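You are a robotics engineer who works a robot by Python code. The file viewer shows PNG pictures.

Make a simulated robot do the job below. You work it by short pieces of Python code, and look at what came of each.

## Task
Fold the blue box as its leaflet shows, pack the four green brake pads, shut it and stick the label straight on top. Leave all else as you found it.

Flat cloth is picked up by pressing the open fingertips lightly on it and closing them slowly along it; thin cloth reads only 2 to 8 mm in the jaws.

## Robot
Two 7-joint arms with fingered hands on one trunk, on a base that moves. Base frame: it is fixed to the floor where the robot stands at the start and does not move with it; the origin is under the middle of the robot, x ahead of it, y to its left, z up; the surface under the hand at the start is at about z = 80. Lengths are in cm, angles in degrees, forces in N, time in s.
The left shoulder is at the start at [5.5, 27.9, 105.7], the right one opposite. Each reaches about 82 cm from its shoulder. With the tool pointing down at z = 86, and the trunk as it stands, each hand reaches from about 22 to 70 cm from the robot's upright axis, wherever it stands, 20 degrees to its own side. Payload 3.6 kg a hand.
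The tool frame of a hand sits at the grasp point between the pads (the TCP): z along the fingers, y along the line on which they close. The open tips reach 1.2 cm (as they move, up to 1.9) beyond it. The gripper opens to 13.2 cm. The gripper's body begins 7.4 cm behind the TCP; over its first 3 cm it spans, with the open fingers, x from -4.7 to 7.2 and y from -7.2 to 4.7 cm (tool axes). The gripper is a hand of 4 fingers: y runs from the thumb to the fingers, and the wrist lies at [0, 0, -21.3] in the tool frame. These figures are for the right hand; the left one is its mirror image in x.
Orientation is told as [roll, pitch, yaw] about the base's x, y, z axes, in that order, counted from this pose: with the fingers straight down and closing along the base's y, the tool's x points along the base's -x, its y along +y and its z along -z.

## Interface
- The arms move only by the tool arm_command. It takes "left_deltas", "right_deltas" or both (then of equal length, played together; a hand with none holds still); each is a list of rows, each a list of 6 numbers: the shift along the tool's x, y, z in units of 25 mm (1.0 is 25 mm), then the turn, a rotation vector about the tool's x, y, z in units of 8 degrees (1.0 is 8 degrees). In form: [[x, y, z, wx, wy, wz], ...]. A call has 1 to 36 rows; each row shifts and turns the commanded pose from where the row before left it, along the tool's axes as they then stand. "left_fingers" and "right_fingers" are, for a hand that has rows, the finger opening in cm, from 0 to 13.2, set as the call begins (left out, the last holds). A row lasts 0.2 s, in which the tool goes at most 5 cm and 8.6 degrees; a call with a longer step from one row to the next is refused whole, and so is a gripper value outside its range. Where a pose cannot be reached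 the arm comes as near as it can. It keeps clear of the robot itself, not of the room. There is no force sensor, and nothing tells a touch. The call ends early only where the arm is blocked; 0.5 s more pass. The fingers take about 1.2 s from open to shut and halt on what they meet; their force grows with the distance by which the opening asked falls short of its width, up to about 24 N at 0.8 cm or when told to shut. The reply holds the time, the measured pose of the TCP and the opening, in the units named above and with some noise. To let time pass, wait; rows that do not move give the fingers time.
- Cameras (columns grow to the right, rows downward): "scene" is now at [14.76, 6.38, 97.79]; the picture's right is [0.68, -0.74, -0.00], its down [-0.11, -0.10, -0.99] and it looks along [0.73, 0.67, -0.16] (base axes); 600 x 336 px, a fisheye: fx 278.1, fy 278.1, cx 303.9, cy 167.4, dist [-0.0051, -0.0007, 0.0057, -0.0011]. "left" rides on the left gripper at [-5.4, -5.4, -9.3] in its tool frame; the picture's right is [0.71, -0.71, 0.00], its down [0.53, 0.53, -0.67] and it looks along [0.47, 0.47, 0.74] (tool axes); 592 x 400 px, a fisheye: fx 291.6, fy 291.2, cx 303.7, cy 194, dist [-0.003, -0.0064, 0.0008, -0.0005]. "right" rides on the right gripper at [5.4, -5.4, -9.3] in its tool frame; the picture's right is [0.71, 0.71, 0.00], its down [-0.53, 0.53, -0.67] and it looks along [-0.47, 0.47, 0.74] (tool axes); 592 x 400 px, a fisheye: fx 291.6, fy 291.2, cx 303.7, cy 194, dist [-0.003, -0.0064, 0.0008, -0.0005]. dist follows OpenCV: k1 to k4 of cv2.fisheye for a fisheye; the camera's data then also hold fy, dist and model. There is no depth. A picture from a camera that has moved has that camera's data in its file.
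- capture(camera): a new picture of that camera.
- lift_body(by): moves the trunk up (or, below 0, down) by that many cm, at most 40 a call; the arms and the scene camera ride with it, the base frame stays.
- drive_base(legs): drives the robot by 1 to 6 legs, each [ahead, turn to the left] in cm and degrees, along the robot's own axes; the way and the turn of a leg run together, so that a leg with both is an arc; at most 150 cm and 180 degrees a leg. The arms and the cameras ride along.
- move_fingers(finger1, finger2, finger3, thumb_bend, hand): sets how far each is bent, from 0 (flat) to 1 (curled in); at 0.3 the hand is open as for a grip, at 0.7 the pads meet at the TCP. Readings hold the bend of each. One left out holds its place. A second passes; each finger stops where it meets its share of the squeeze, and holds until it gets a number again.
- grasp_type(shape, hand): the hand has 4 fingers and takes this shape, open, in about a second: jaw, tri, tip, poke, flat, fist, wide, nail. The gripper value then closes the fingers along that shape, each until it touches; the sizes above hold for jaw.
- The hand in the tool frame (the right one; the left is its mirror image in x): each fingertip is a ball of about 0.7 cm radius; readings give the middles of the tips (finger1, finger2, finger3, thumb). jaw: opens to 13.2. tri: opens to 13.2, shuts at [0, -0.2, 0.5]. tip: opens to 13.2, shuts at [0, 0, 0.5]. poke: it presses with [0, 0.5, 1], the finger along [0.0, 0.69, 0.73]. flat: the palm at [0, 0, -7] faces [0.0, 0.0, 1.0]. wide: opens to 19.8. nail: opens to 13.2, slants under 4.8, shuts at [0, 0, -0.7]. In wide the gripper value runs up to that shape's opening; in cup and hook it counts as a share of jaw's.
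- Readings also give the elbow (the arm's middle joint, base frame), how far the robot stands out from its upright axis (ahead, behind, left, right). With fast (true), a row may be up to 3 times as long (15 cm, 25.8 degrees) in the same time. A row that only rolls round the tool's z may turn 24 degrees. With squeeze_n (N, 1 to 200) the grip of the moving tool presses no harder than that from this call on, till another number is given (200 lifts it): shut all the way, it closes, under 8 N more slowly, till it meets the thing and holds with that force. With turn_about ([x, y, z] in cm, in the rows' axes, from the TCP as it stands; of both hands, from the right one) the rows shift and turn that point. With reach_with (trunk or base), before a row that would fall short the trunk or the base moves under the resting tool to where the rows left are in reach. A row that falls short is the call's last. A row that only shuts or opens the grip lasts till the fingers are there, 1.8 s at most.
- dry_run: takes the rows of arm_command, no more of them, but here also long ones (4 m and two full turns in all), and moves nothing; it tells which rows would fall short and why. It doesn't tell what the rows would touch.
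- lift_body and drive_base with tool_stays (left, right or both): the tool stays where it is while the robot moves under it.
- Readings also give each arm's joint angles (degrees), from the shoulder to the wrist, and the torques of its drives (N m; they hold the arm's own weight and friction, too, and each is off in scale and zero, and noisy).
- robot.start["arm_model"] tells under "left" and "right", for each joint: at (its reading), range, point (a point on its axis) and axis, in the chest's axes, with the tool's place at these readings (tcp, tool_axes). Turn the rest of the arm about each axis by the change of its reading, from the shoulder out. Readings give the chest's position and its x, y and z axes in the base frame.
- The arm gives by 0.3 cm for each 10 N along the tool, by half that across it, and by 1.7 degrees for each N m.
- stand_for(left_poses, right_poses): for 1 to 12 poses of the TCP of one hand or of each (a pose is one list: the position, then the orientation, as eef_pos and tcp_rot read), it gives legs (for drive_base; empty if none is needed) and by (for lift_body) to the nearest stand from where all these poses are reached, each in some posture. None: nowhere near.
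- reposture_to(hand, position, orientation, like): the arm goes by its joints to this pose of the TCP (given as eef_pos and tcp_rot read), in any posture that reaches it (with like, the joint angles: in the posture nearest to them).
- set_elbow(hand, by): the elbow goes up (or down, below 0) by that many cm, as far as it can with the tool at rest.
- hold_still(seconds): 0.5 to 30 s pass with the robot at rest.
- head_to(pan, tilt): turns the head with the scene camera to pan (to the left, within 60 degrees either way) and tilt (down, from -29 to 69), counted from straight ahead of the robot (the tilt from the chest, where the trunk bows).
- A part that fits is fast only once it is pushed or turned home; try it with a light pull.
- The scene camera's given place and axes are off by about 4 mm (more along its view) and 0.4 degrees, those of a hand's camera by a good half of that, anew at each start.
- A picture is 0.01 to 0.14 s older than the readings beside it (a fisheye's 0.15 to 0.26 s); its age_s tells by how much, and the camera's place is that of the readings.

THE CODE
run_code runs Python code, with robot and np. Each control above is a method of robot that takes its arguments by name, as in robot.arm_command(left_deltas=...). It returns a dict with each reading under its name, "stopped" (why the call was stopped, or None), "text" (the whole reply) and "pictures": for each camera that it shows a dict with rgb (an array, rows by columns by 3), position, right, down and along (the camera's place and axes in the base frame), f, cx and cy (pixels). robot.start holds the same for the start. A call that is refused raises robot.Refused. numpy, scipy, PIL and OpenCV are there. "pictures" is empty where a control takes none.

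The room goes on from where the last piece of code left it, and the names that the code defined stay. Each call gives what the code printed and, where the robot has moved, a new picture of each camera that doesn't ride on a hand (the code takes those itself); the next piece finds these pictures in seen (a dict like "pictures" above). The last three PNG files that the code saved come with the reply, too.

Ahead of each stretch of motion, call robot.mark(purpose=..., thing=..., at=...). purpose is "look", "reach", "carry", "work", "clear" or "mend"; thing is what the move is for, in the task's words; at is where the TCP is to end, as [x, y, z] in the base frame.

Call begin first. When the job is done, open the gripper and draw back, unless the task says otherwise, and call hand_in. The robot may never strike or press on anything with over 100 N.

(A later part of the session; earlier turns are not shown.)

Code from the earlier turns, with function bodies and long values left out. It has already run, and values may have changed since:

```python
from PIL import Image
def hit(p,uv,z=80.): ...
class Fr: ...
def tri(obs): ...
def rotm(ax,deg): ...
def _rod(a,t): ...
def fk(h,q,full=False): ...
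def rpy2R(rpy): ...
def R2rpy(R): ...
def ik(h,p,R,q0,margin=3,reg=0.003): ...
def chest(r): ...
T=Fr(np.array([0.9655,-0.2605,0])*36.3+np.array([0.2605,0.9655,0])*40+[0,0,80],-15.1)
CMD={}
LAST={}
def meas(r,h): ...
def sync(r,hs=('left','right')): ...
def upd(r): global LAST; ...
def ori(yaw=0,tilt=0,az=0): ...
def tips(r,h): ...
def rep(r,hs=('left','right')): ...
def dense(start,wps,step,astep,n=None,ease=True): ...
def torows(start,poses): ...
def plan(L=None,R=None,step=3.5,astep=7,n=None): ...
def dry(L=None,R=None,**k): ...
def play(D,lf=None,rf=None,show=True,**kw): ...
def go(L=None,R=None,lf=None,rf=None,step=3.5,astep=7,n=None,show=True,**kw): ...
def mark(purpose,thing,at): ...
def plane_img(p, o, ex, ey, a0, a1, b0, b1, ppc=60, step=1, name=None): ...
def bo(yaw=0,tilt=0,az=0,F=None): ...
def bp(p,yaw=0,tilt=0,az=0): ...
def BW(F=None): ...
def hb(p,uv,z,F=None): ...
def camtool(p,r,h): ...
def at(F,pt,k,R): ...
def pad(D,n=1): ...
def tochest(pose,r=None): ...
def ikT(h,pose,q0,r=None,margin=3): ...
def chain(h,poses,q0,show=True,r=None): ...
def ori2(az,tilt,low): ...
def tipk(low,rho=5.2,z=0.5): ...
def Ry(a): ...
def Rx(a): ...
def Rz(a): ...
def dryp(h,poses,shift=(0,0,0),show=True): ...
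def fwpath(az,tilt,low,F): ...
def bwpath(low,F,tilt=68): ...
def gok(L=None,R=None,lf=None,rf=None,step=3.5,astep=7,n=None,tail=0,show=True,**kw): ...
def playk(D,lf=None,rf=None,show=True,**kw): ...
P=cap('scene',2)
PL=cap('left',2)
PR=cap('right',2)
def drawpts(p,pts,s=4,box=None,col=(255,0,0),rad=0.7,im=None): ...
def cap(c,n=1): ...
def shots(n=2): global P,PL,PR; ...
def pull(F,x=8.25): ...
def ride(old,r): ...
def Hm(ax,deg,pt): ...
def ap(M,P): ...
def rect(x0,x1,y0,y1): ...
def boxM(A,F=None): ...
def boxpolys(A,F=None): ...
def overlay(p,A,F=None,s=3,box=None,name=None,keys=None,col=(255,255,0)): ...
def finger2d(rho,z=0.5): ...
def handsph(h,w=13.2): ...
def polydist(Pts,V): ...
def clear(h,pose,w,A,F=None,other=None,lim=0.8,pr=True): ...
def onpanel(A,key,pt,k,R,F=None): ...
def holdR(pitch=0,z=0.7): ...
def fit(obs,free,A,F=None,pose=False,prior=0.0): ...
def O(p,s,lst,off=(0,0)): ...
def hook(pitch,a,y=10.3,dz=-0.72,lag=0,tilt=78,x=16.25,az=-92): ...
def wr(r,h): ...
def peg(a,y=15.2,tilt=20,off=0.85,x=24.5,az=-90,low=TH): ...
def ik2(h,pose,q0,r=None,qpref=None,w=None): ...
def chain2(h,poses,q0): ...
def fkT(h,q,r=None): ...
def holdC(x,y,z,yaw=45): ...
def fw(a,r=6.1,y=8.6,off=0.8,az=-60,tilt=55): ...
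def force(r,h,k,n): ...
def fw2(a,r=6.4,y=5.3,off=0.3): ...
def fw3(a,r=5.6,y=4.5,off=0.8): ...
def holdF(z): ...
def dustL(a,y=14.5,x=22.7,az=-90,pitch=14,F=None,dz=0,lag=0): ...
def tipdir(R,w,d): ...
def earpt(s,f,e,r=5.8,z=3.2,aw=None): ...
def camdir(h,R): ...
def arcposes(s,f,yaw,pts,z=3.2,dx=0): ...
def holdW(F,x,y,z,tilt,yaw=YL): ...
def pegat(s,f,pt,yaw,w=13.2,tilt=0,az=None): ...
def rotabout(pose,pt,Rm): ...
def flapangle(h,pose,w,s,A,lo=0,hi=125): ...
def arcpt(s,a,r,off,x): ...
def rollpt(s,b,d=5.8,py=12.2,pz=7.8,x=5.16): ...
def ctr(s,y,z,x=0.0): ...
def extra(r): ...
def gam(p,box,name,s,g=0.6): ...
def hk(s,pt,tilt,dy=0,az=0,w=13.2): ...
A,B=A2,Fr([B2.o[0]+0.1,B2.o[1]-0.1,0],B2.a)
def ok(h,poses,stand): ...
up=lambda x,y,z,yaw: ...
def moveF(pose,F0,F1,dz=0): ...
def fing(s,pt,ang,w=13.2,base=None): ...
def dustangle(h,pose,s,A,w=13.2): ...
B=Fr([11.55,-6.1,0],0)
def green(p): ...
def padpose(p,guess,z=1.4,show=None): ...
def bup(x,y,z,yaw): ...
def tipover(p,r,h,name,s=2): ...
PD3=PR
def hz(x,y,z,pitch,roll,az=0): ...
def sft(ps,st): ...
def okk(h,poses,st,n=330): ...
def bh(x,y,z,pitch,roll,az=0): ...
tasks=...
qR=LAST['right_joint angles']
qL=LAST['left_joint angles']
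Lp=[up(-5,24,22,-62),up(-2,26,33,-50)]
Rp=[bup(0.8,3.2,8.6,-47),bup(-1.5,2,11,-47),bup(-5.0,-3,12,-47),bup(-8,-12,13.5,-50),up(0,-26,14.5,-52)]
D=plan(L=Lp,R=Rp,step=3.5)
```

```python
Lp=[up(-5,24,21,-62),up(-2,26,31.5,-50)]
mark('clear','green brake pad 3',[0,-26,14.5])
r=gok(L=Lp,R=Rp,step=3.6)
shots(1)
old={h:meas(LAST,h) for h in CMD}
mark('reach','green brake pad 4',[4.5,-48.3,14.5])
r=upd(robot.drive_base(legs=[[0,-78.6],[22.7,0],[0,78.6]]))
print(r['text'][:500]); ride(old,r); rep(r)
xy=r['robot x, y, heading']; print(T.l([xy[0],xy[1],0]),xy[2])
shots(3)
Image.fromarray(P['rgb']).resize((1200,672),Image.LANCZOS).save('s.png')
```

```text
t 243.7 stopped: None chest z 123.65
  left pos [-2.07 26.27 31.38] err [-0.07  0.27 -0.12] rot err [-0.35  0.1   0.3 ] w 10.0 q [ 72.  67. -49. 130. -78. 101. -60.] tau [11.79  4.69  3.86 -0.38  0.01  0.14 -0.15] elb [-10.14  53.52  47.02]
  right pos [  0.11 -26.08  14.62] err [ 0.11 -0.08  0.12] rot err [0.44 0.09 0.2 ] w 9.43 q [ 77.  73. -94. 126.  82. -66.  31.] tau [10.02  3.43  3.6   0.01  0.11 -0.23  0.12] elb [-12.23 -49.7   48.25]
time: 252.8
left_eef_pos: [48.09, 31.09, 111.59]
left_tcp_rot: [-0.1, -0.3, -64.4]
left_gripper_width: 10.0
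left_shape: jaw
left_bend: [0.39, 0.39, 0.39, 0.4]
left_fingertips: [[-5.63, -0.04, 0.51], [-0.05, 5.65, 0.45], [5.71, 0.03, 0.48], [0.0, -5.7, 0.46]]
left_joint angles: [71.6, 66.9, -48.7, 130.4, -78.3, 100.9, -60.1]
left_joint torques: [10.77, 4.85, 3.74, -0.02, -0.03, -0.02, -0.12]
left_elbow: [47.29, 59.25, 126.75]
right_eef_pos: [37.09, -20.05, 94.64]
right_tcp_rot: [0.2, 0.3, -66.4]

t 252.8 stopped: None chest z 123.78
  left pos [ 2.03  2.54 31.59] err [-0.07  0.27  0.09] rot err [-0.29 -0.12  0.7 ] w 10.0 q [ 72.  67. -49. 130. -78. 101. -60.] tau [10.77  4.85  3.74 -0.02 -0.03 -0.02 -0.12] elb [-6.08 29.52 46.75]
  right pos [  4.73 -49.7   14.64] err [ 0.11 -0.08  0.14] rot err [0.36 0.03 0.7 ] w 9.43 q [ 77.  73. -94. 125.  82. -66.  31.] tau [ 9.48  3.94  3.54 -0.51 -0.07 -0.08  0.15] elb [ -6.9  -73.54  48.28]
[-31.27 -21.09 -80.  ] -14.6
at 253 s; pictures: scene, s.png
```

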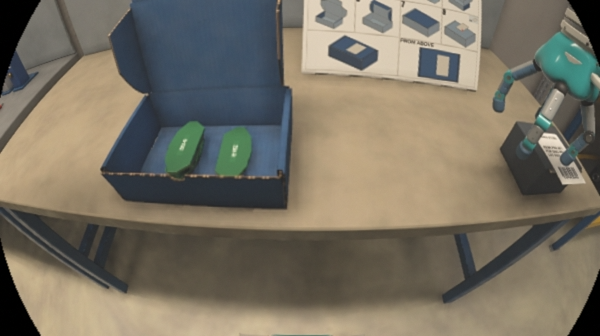

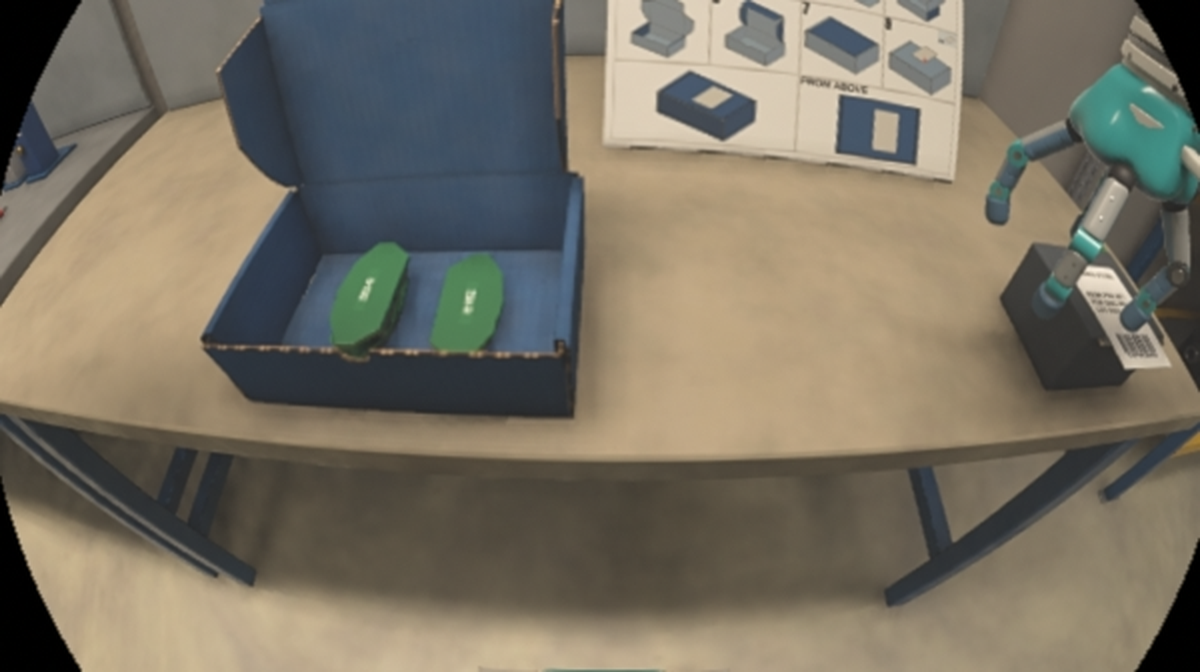

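```python
for h in CMD: CMD[h]=(CMD[h][0],Rz(0.4)@CMD[h][1])
overlay(P,A,B,2,None,'o.png')
Image.fromarray(PR['rgb']).resize((1184,800),Image.LANCZOS).save('r.png')
Image.fromarray(PL['rgb']).resize((1184,800),Image.LANCZOS).save('l.png')
dryp('right',[up(19.85,-77.85,8,-54),up(19.85,-77.85,1.5,-54),up(19.85,-77.85,14,-54),bup(-3,-17,11,-45),bup(0.15,-4.75,3.0,-43)])
```

```text
right hand would fall short: row 5 (row 5: the arm would meet the robot's body; short by 0.7 cm and 0.0 degrees; the last pose is in reach with the trunk moved by -5.0 cm; with reach_with the robot looks for a place from which the rows are in reach)
at 253 s; pictures: scene, o.png, r.png, l.png
```

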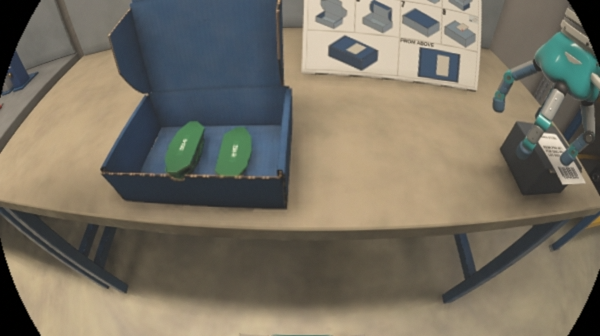

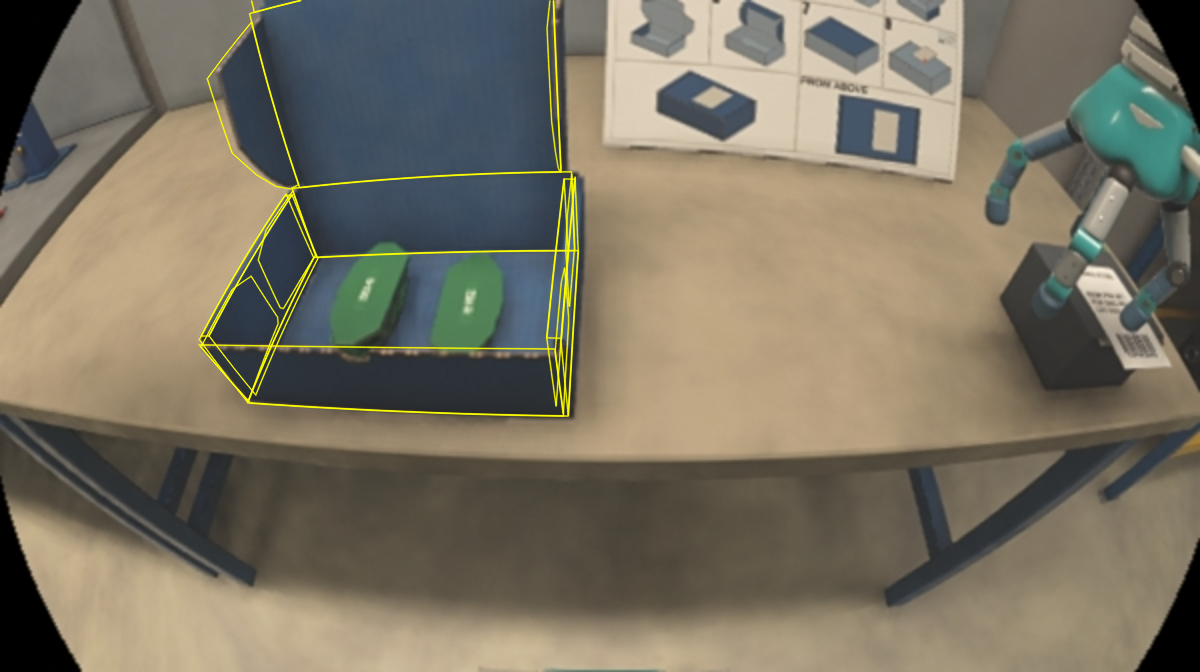

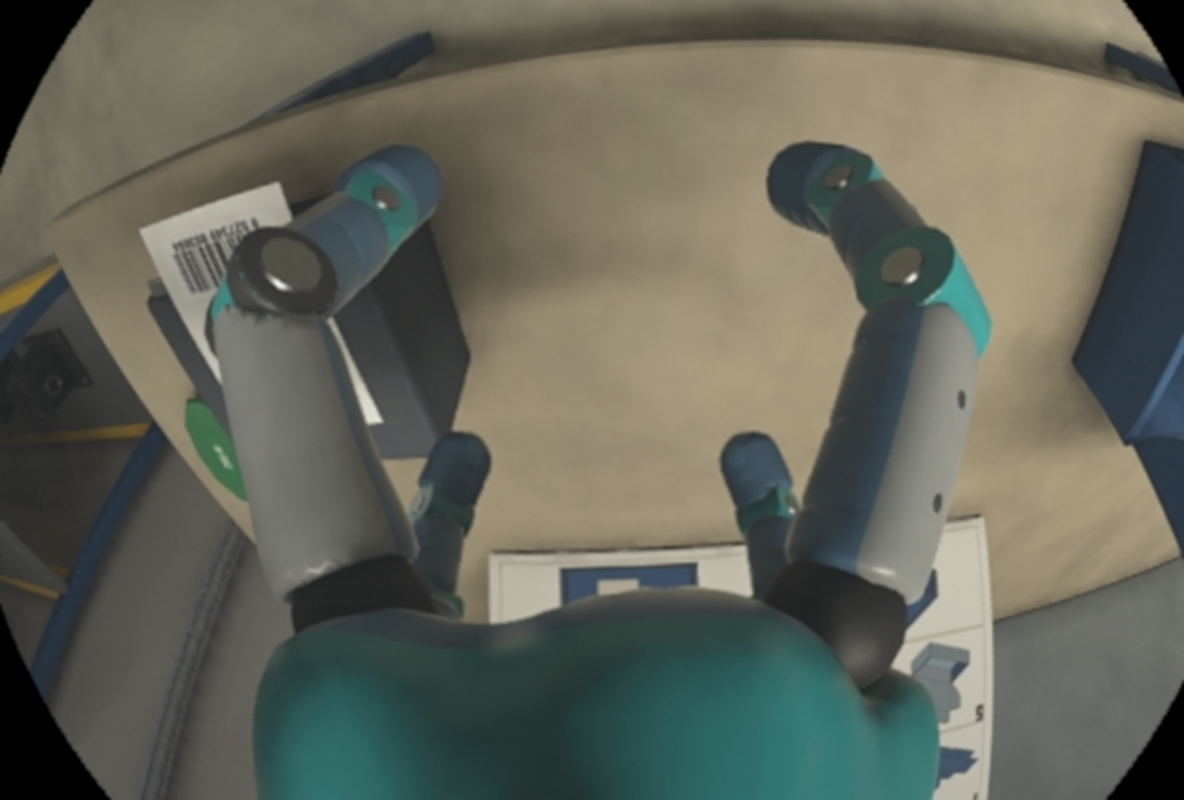

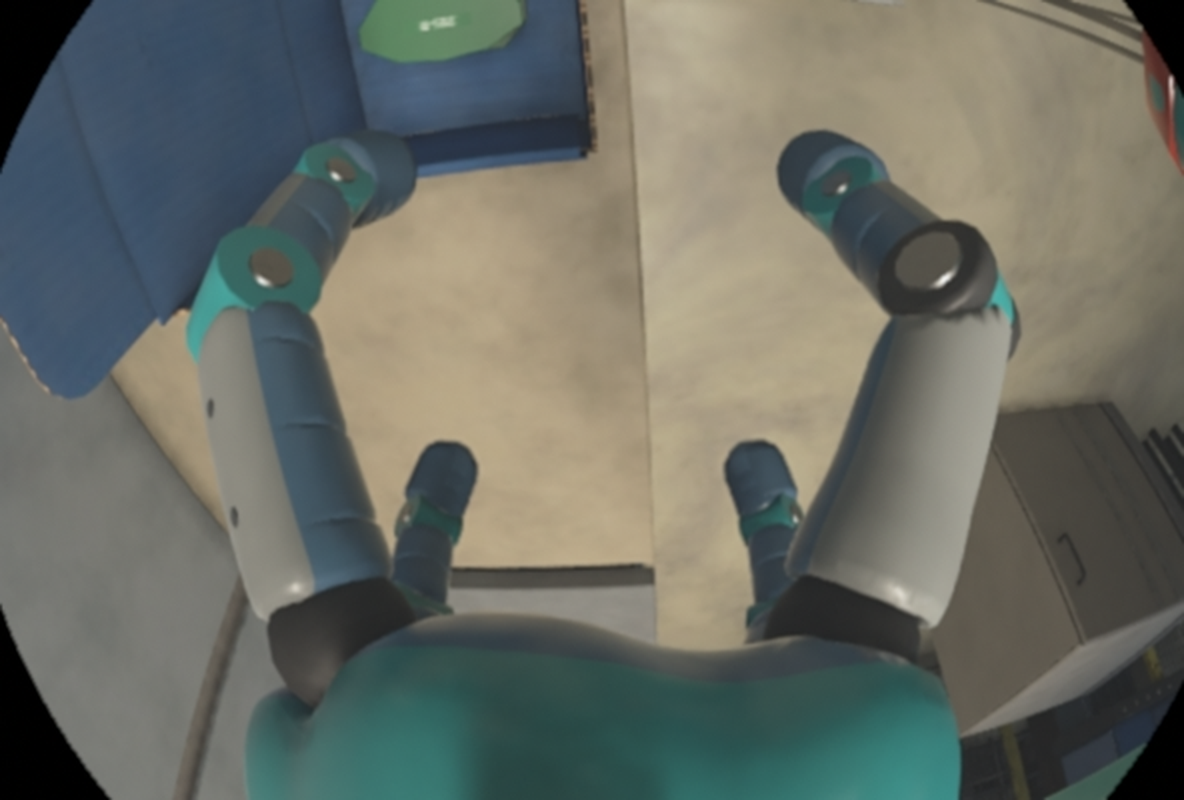

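```python
P4=cap('scene',6); PR4=cap('right',6); PL4=cap('left',4)
gam(P4,(490,110,600,210),'a.png',9,0.7)
gam(PR4,(50,70,260,260),'b.png',5,0.7)
```

```text
at 253 s; pictures: a.png, b.png
```

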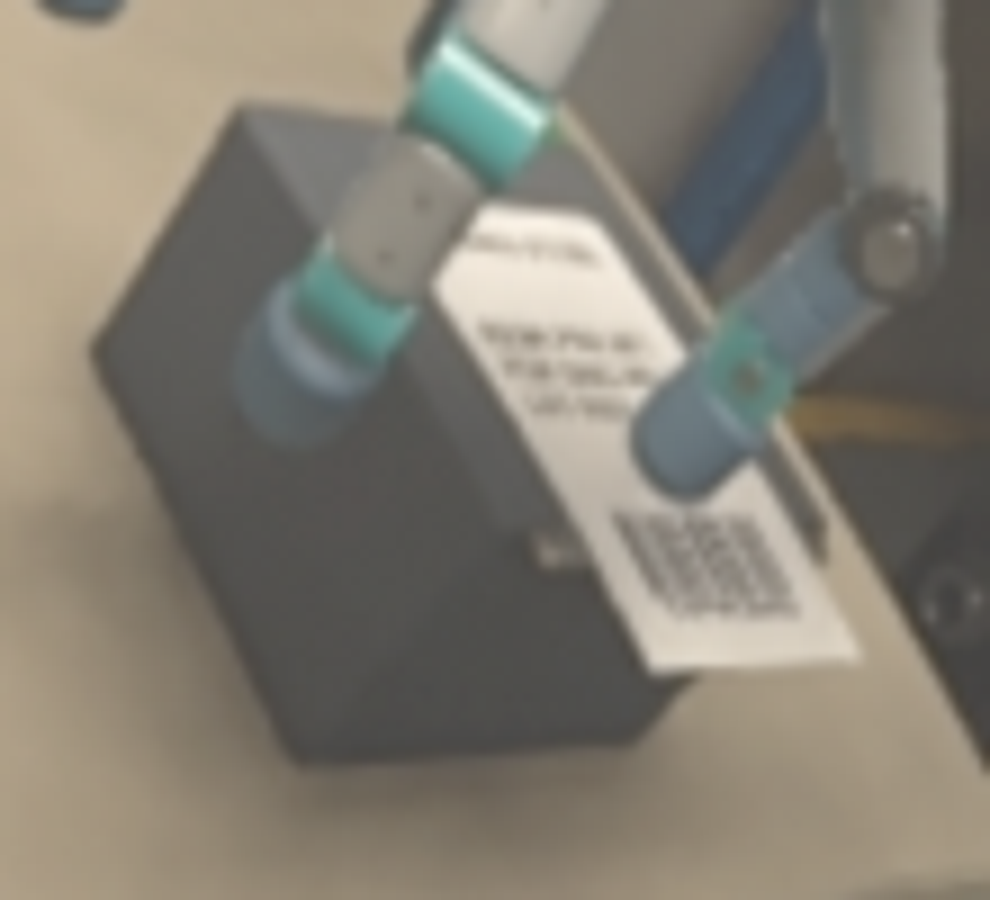

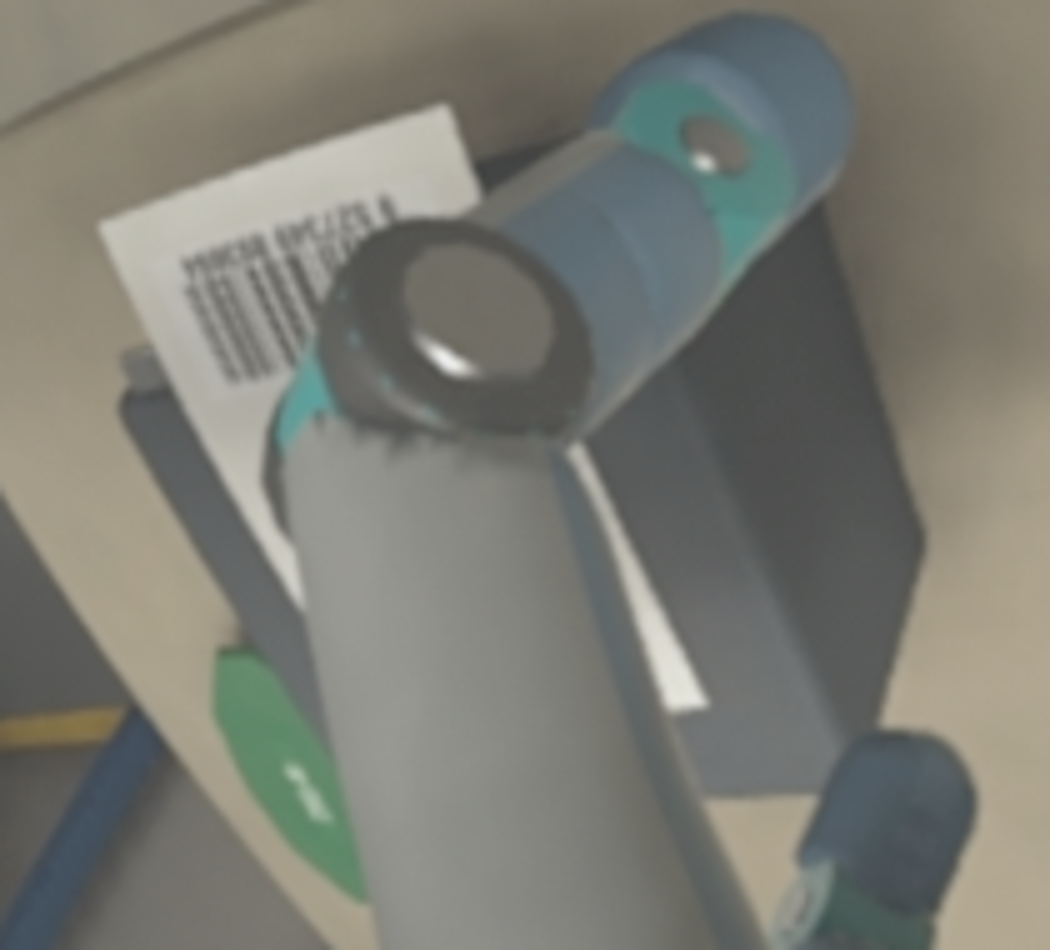

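```python
sa=lambda u,v:np.array([490+u/9-.5,110+v/9-.5]); sb=lambda u,v:np.array([50+u/5-.5,70+v/5-.5])
for nm,a,b in (('lab FL',(650,672),(447,102)),('lab FR',(865,663),(98,224)),('base RL',(90,352),(928,540))):
    X,e=tri([(P4,sa(*a)),(PR4,sb(*b))]); print(nm,T.l(X).round(2),e)
for nm,a in (('base FL',(298,768)),('base FR',(635,745)),('base RL',(90,352))): print(nm,T.l(hit(P4,sa(*a))).round(2))
print('base RL r',T.l(hit(PR4,sb(928,540))).round(2))
for z in (7.4,7.9):
    print(z,[T.l(hit(PR4,sb(*b),80+z))[0].round(1) for b in ((447,102),(98,224),(710,706),(120,405),(122,352))])
    print(z,[T.l(hit(P4,sa(*a),80+z))[0].round(1) for a in ((650,672),(865,663),(590,213),(243,105),(500,525))])
print('PD3',[T.l(hit(PD3,np.array(uv)/2-.5))[0].round(1) for uv in ((490,447),(694,459))])
print('pad4',T.l(hit(PR4,sb(305,795),81.3)).round(2))
```

```text
lab FL [  1.75 -60.66   6.83] [0.5, 1.2]
lab FR [  1.71 -68.27   6.93] [1.0, 2.0]
base RL [ 15.42 -58.24   0.04] [0.1, 0.1]
base FL [[  4.69 -58.22   0.  ]]
base FR [[  4.73 -69.87   0.  ]]
base RL [[ 15.45 -58.28   0.  ]]
base RL r [[ 15.47 -58.25   0.  ]]
7.4 [array([  1.7, -60.2,   7.4]), array([  1.7, -67.6,   7.4]), array([ 12.9, -60.2,   7.4]), array([  4.9, -69.2,   7.4]), array([  4. , -68.5,   7.4])]
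7.4 [array([  1.3, -59.8,   7.4]), array([  1.2, -67.5,   7.4]), array([ 13. , -67.8,   7.4]), array([ 15. , -57.8,   7.4]), array([  4.4, -57.6,   7.4])]
7.9 [array([  1.5, -59.9,   7.9]), array([  1.6, -67. ,   7.9]), array([ 12.4, -59.9,   7.9]), array([  4.7, -68.6,   7.9]), array([  3.8, -67.9,   7.9])]
7.9 [array([  0.9, -58.9,   7.9]), array([  0.9, -66.5,   7.9]), array([ 12.3, -66.8,   7.9]), array([ 14.3, -57. ,   7.9]), array([  4. , -56.9,   7.9])]
PD3 [array([  6.9, -58.4,   0. ]), array([ 15.5, -58.5,   0. ])]
pad4 [[ 20.91 -79.02   1.3 ]]
at 253 s; pictures: none, as the robot has not moved
```

```python
def tl(p,yaw,tilt,az): return (np.array(p,float),ori(yaw,tilt,az))
wps=[up(15,-68,13,-54),tl([19.8,-77.5,10.5],-54,2,30),tl([20.6,-78.8,7.2],-54,2,30)]
dryp('right',wps+[tl([20.9,-79,1.5],-54,2,30)])
mark('reach','green brake pad 4',[20.9,-79,1.55])
r=gok(R=wps,step=3.8)
shots(3)
Image.fromarray(PR['rgb']).resize((1184,800),Image.LANCZOS).save('r.png')
print(padpose(PR,(20.9,-79),1.3,'pp.png'))
PD4=PR
```

```text
every row is in reach
t 255.3 stopped: None chest z 124.04
  left pos [ 2.21  2.48 31.47] err [ 0.11  0.21 -0.03] rot err [-0.28  0.02  0.3 ] w 10.0 q [ 71.  67. -49. 131. -79. 101. -60.] tau [11.49  4.82  3.91 -0.37  0.04  0.07 -0.13] elb [-6.1  29.71 47.18]
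  right pos [ 20.86 -78.78   7.17] err [ 0.26  0.02 -0.03] rot err [0.23 0.03 0.4 ] w 9.43 q [ 61.  62. -85.  41. 108. -64. -48.] tau [13.16  8.64  1.52 -1.77 -0.04 -0.06  0.15] elb [ -5.73 -71.44  39.43]
(array([ 21.18, -79.62]), np.float64(-8.5), 10.36, 4.73)
at 255 s; pictures: scene, r.png, pp.png
```

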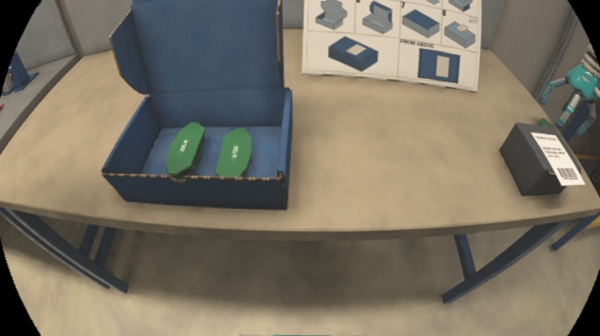

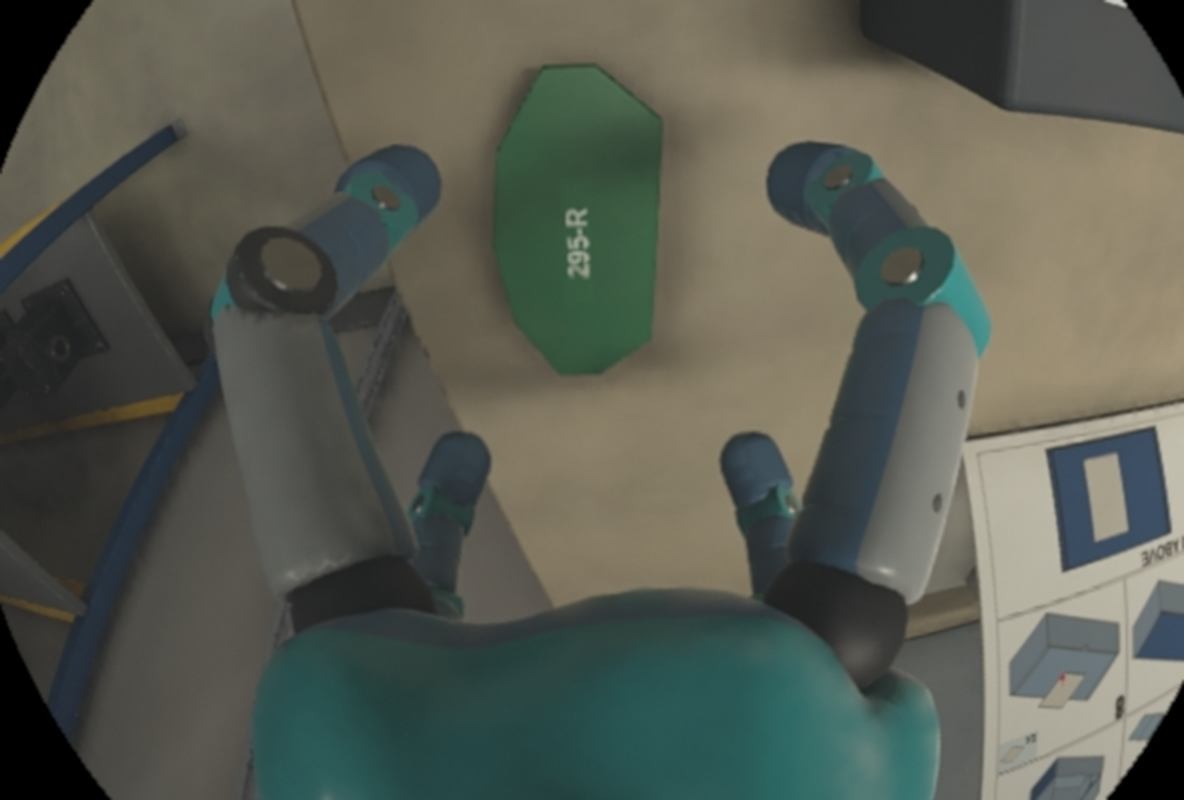

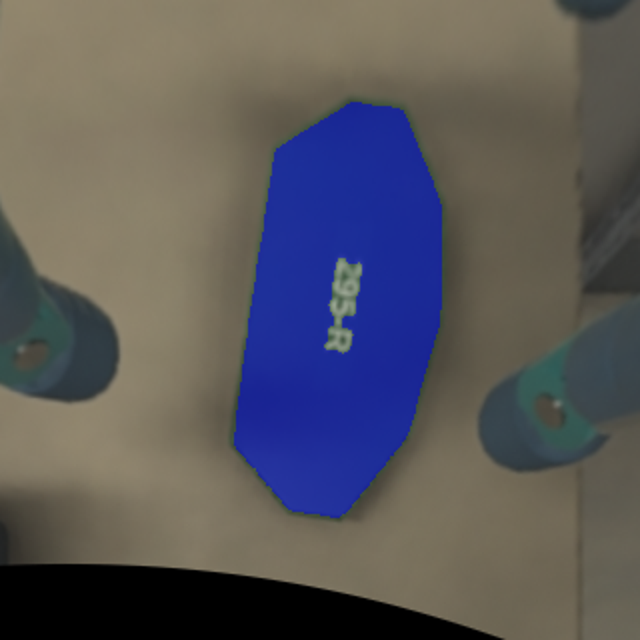

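```python
print('post foot',T.l(hit(PD4,(200,155),0.)).round(0),'bench edge',T.l(hit(PD4,(230,203))).round(1),T.l(hit(PD4,(165,55))).round(1))
g=tl([20.95,-79.6,1.62],-53.5,2,30)
print(dryp('right',[g]))
```

```text
post foot [[  74. -128.  -80.]] bench edge [[ 28.4 -85.7   0. ]] [[ 15.8 -86.1   0. ]]
right hand would fall short: row 1 (row 1: the arm is stretched; short by 0.6 cm and 0.0 degrees; the last pose is in reach with the trunk moved by -5.0 cm; with reach_with the robot looks for a place from which the rows are in reach)
False
at 255 s; pictures: scene
```

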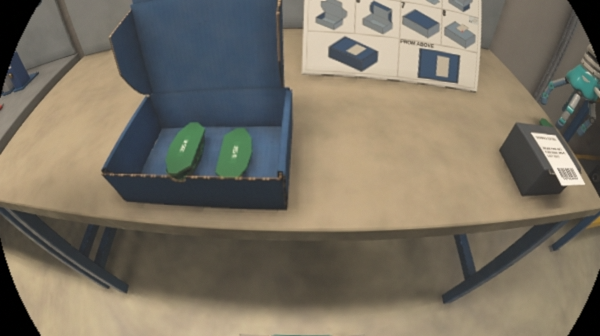

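```python
r=upd(robot.lift_body(by=-4))
for h in CMD: CMD[h]=(CMD[h][0]+[0,0,-4],CMD[h][1])
rep(r)
print(dryp('right',[g]))
```

```text
t 256.4 stopped: None chest z 119.91
  left pos [ 2.09  2.51 27.47] err [-0.01  0.24 -0.03] rot err [-0.28  0.02  0.3 ] w 10.0 q [ 66.  63. -41. 130. -80. 107. -59.] tau [10.9   4.84  3.68  0.28 -0.04 -0.04 -0.16] elb [-5.52 28.85 40.15]
  right pos [ 20.97 -78.81   3.31] err [ 0.37 -0.01  0.11] rot err [-0.07 -0.06  0.4 ] w 9.43 q [ 47.  57. -42.  42.  75. -78. -47.] tau [11.96  9.07  2.04  0.84  0.09 -0.01  0.1 ] elb [ -6.98 -71.26  30.9 ]
every row is in reach
True
at 256 s; pictures: scene
```

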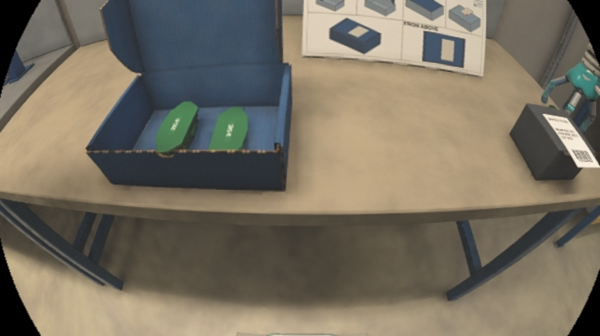

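```python
g=tl([20.85,-79.6,1.58],-53.5,2,30)
r=gok(R=[tl([20.85,-79.5,2.5],-53.5,2,30),g],n=2)
r=gok(R=[g],rf=0,n=1)
shots(2)
Image.fromarray(PR['rgb']).resize((1184,800),Image.LANCZOS).save('r.png')
print(tips(r,'right').round(2))
```

```text
t 257.1 stopped: None chest z 119.9
  left pos [ 2.15  2.45 27.45] err [ 0.04  0.18 -0.05] rot err [-0.28  0.02  0.3 ] w 10.0 q [ 66.  63. -41. 131. -80. 107. -59.] tau [11.53  5.42  3.86 -0.11  0.05  0.05 -0.12] elb [-5.28 29.07 39.73]
  right pos [ 21.09 -79.45   1.6 ] err [0.24 0.15 0.02] rot err [0.11 0.07 0.4 ] w 9.43 q [ 49.  54. -43.  34.  75. -76. -53.] tau [11.7   9.12  1.15  0.97 -0.07 -0.11  0.18] elb [ -5.67 -69.97  30.38]
t 259.0 stopped: None chest z 119.9
  left pos [ 2.17  2.46 27.47] err [ 0.06  0.19 -0.03] rot err [-0.28  0.02  0.3 ] w 10.0 q [ 66.  63. -41. 130. -80. 107. -59.] tau [11.39  5.75  3.89 -0.04  0.04  0.06 -0.11] elb [-5.06 29.3  39.79]
  right pos [ 21.06 -79.47   1.55] err [ 0.21  0.13 -0.03] rot err [-0.09  0.17  0.3 ] w 6.34 q [ 49.  54. -43.  34.  75. -76. -52.] tau [12.34  9.69  1.53  0.69 -0.17 -0.07  0.16] elb [ -5.67 -69.97  30.38]
[[ 18.73 -76.31   1.02]
 [ 24.14 -77.19   1.22]
 [ 23.27 -82.37   1.02]
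 [ 18.14 -81.7    1.07]]
at 259 s; pictures: scene, r.png
```

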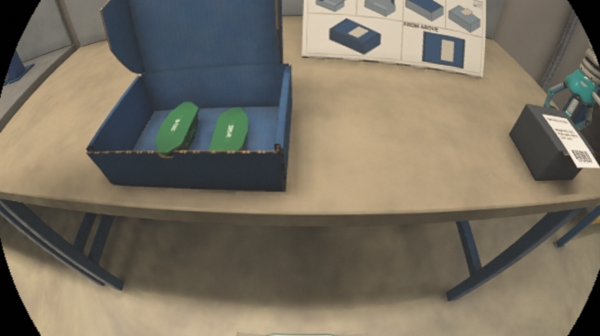

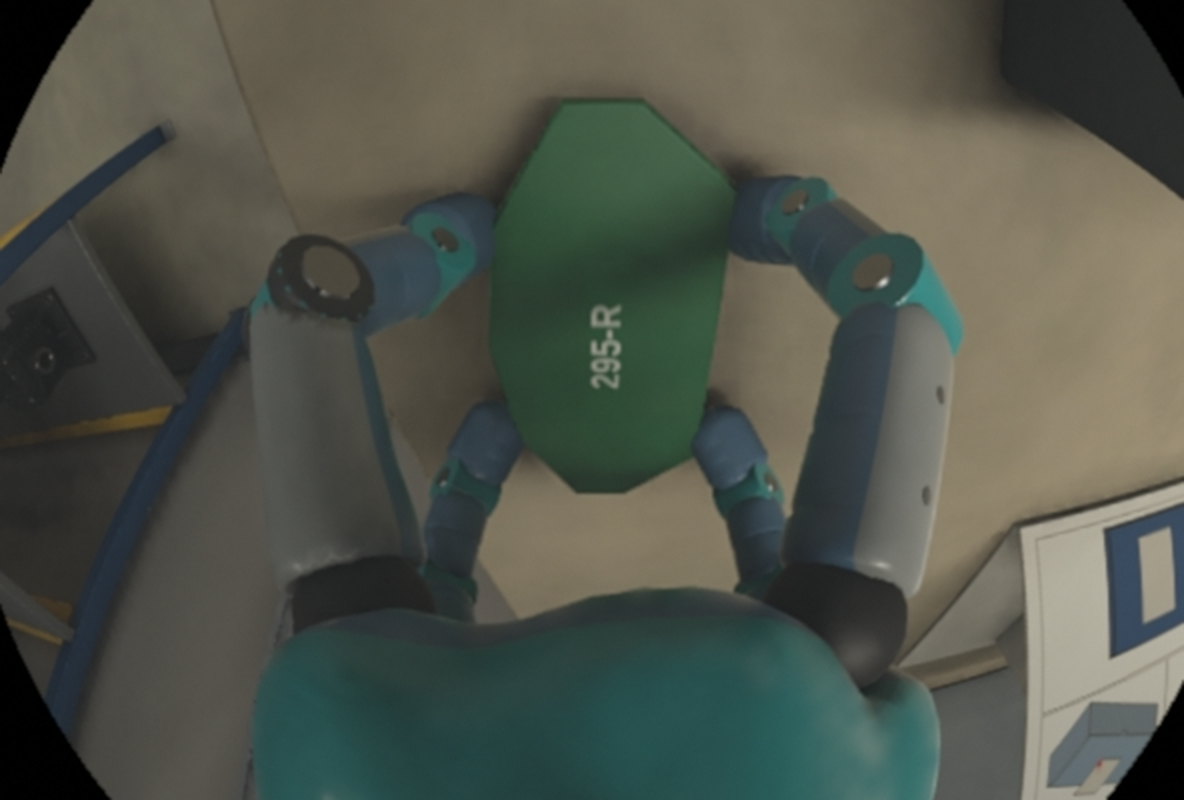

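```python
def bt(x,y,z,yaw,tilt=2,az=38): return (B.w([x,y,z]),B.R@ori(yaw,tilt,az))
wps=[tl([20.6,-79.4,6.5],-53.5,2,30),tl([19.3,-77,10.8],-53,2,30),tl([16,-68,11.4],-52,2,32),bt(-3.7,-17,11.2,-45),bt(-3.7,-7.8,11.2,-44),bt(-2.2,-5.0,11.0,-44),bt(0.0,-4.8,9.4,-44),bt(0.1,-4.9,5.0,-44)]
D=plan(R=wps,step=3.9,astep=7.5)
for p in D['right'][12:]:
    print(B.l(p[0]).round(1),end=' '); clear('right',p,6.4,A,B,other=('left',CMD['left'],10),lim=2.0)
k=dryp('right',D['right']+[bt(0.1,-4.9,2.9,-44)])
print(len(D['right']))
if k:
    mark('carry','green brake pad 4',B.w([0.1,-4.9,3.0]))
    r=playk(D)
    shots(2)
    Image.fromarray(PR['rgb']).resize((1184,800),Image.LANCZOS).save('r.png')
```

```text
[ -1.  -31.9  11.3]    
[ -1.7 -28.1  11.2]    
[ -2.4 -24.3  11.2]    
[ -3.1 -20.5  11.2]    
[ -3.7 -16.8  11.2]    
[ -3.7 -12.9  11.2]    
[-3.7 -9.  11.2]    
[-2.5 -5.5 11. ]    dustR/f3prox:1.8 dustR/f3mid:1.9
[ 0.  -4.8  8.9]    dustR/f3prox:2.0
[ 0.1 -4.9  5. ]    inR/thmid:1.9 inR/thprox:1.9 topR/thmid:1.9 topR/thprox:1.9
every row is in reach
22
t 263.9 stopped: None chest z 119.72
  left pos [ 2.18  2.46 27.47] err [ 0.07  0.19 -0.03] rot err [-0.28  0.02  0.2 ] w 10.0 q [ 66.  63. -41. 130. -80. 107. -59.] tau [11.09  5.95  3.89 -0.06  0.02  0.02 -0.12] elb [-5.13 28.84 39.59]
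  right pos [ 11.6  -10.9    5.34] err [-0.05  0.1   0.34] rot err [0.21 0.19 0.1 ] w 6.32 q [ 71.  -4. -66.  59.  61. -87.  27.] tau [13.05  0.23  3.8   2.09 -0.07 -0.14  0.18] elb [  0.15 -38.03  28.89]
at 264 s; pictures: scene, r.png
```

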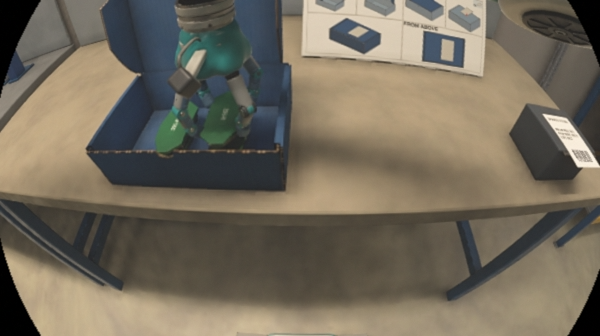

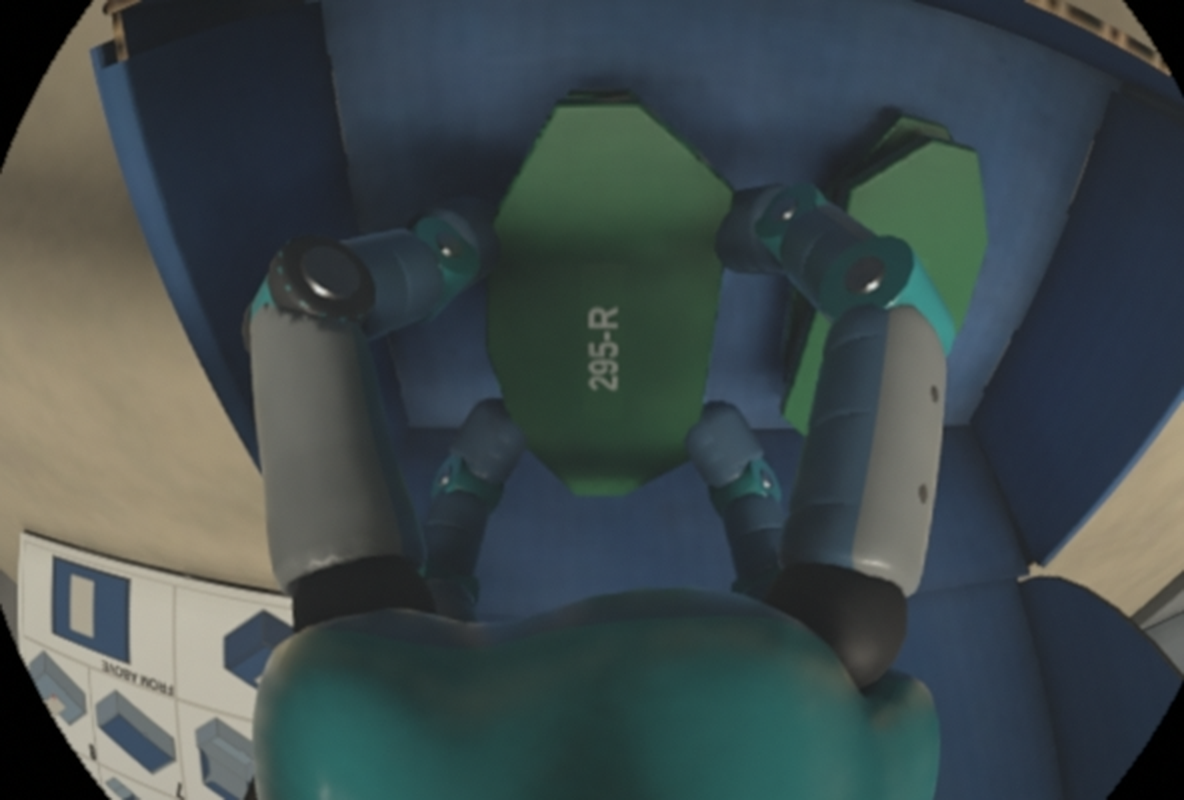

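```python
a=np.mean([T.l(hit(PR,np.array(uv)/2-.25,81.6))[0] for uv in ((570,93),(630,93))],0)
b=np.mean([T.l(hit(PR,np.array(uv)/2-.25,85.0))[0] for uv in ((556,103),(640,103))],0)
print(a,b,a-b)
d=np.clip((a-b)[:2],-0.6,0.6)
g=bt(0.1+d[0],-4.9+d[1],2.95,-44)
if dryp('right',[g]):
    r=gok(R=[g],step=1.05)
    mark('clear','green brake pad 4',g[0])
    r=gok(R=[g],rf=9.0,n=1)
    shots(2)
    Image.fromarray(PR['rgb']).resize((1184,800),Image.LANCZOS).save('r.png')
```

```text
[  7.24 -11.13   1.6 ] [  6.55 -11.21   5.  ] [ 0.69  0.08 -3.4 ]
every row is in reach
t 265.0 stopped: None chest z 119.72
  left pos [ 2.17  2.46 27.47] err [ 0.06  0.19 -0.03] rot err [-0.28  0.02  0.2 ] w 10.0 q [ 66.  63. -41. 130. -80. 107. -59.] tau [11.22  5.34  3.86  0.01  0.02  0.05 -0.11] elb [-5.13 28.84 39.59]
  right pos [ 12.3  -10.98   3.47] err [ 0.05 -0.06  0.52] rot err [0.21 0.19 0.1 ] w 6.29 q [ 70.  -5. -67.  54.  60. -84.  24.] tau [12.36 -0.06  2.29  1.78  0.06 -0.2   0.15] elb [ -0.46 -37.41  27.96]
t 266.3 stopped: None chest z 119.71
  left pos [ 2.17  2.46 27.47] err [ 0.06  0.19 -0.03] rot err [-0.28  0.02  0.2 ] w 10.0 q [ 66.  63. -41. 130. -80. 107. -59.] tau [11.38  5.45  3.87 -0.01  0.03  0.03 -0.11] elb [-5.13 28.84 39.59]
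  right pos [ 12.24 -10.9    3.31] err [-0.01  0.02  0.36] rot err [0.21 0.19 0.1 ] w 8.84 q [ 70.  -5. -67.  54.  60. -84.  24.] tau [13.17  0.33  2.83  1.55 -0.02 -0.14  0.13] elb [ -0.48 -37.32  28.22]
at 266 s; pictures: scene, r.png
```

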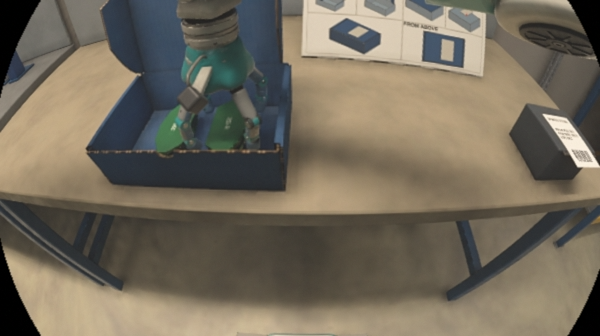

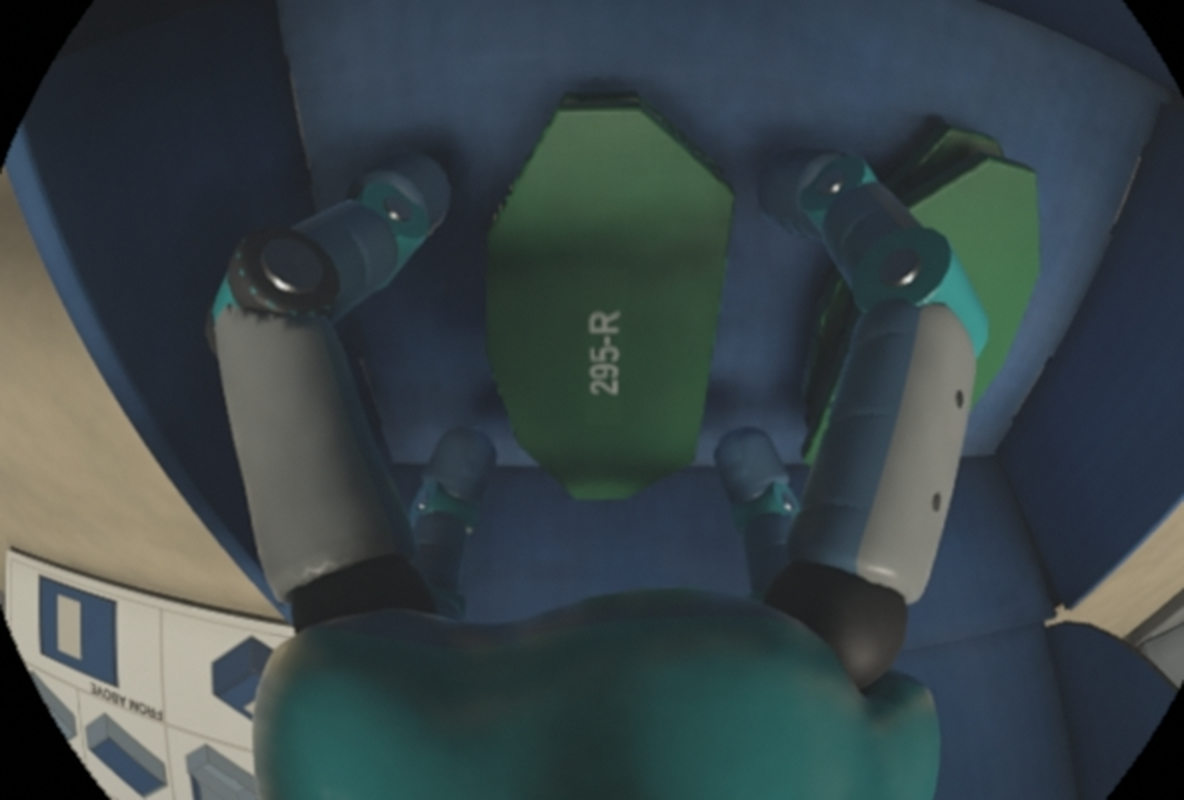

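```python
mark('look','blue box lid',CMD['right'][0])
r=upd(robot.head_to(pan=0,tilt=36))
shots(4)
print(T.l(P['position']))
overlay(P,A,B,3,(40,20,330,300),'o.png')
gam(P,(40,20,330,300),'a.png',3,0.7)
overlay(PL,A,B,3,(0,0,330,260),'b.png')
```

```text
[-14.54 -21.07  28.77]
at 267 s; pictures: scene, o.png, a.png, b.png
```

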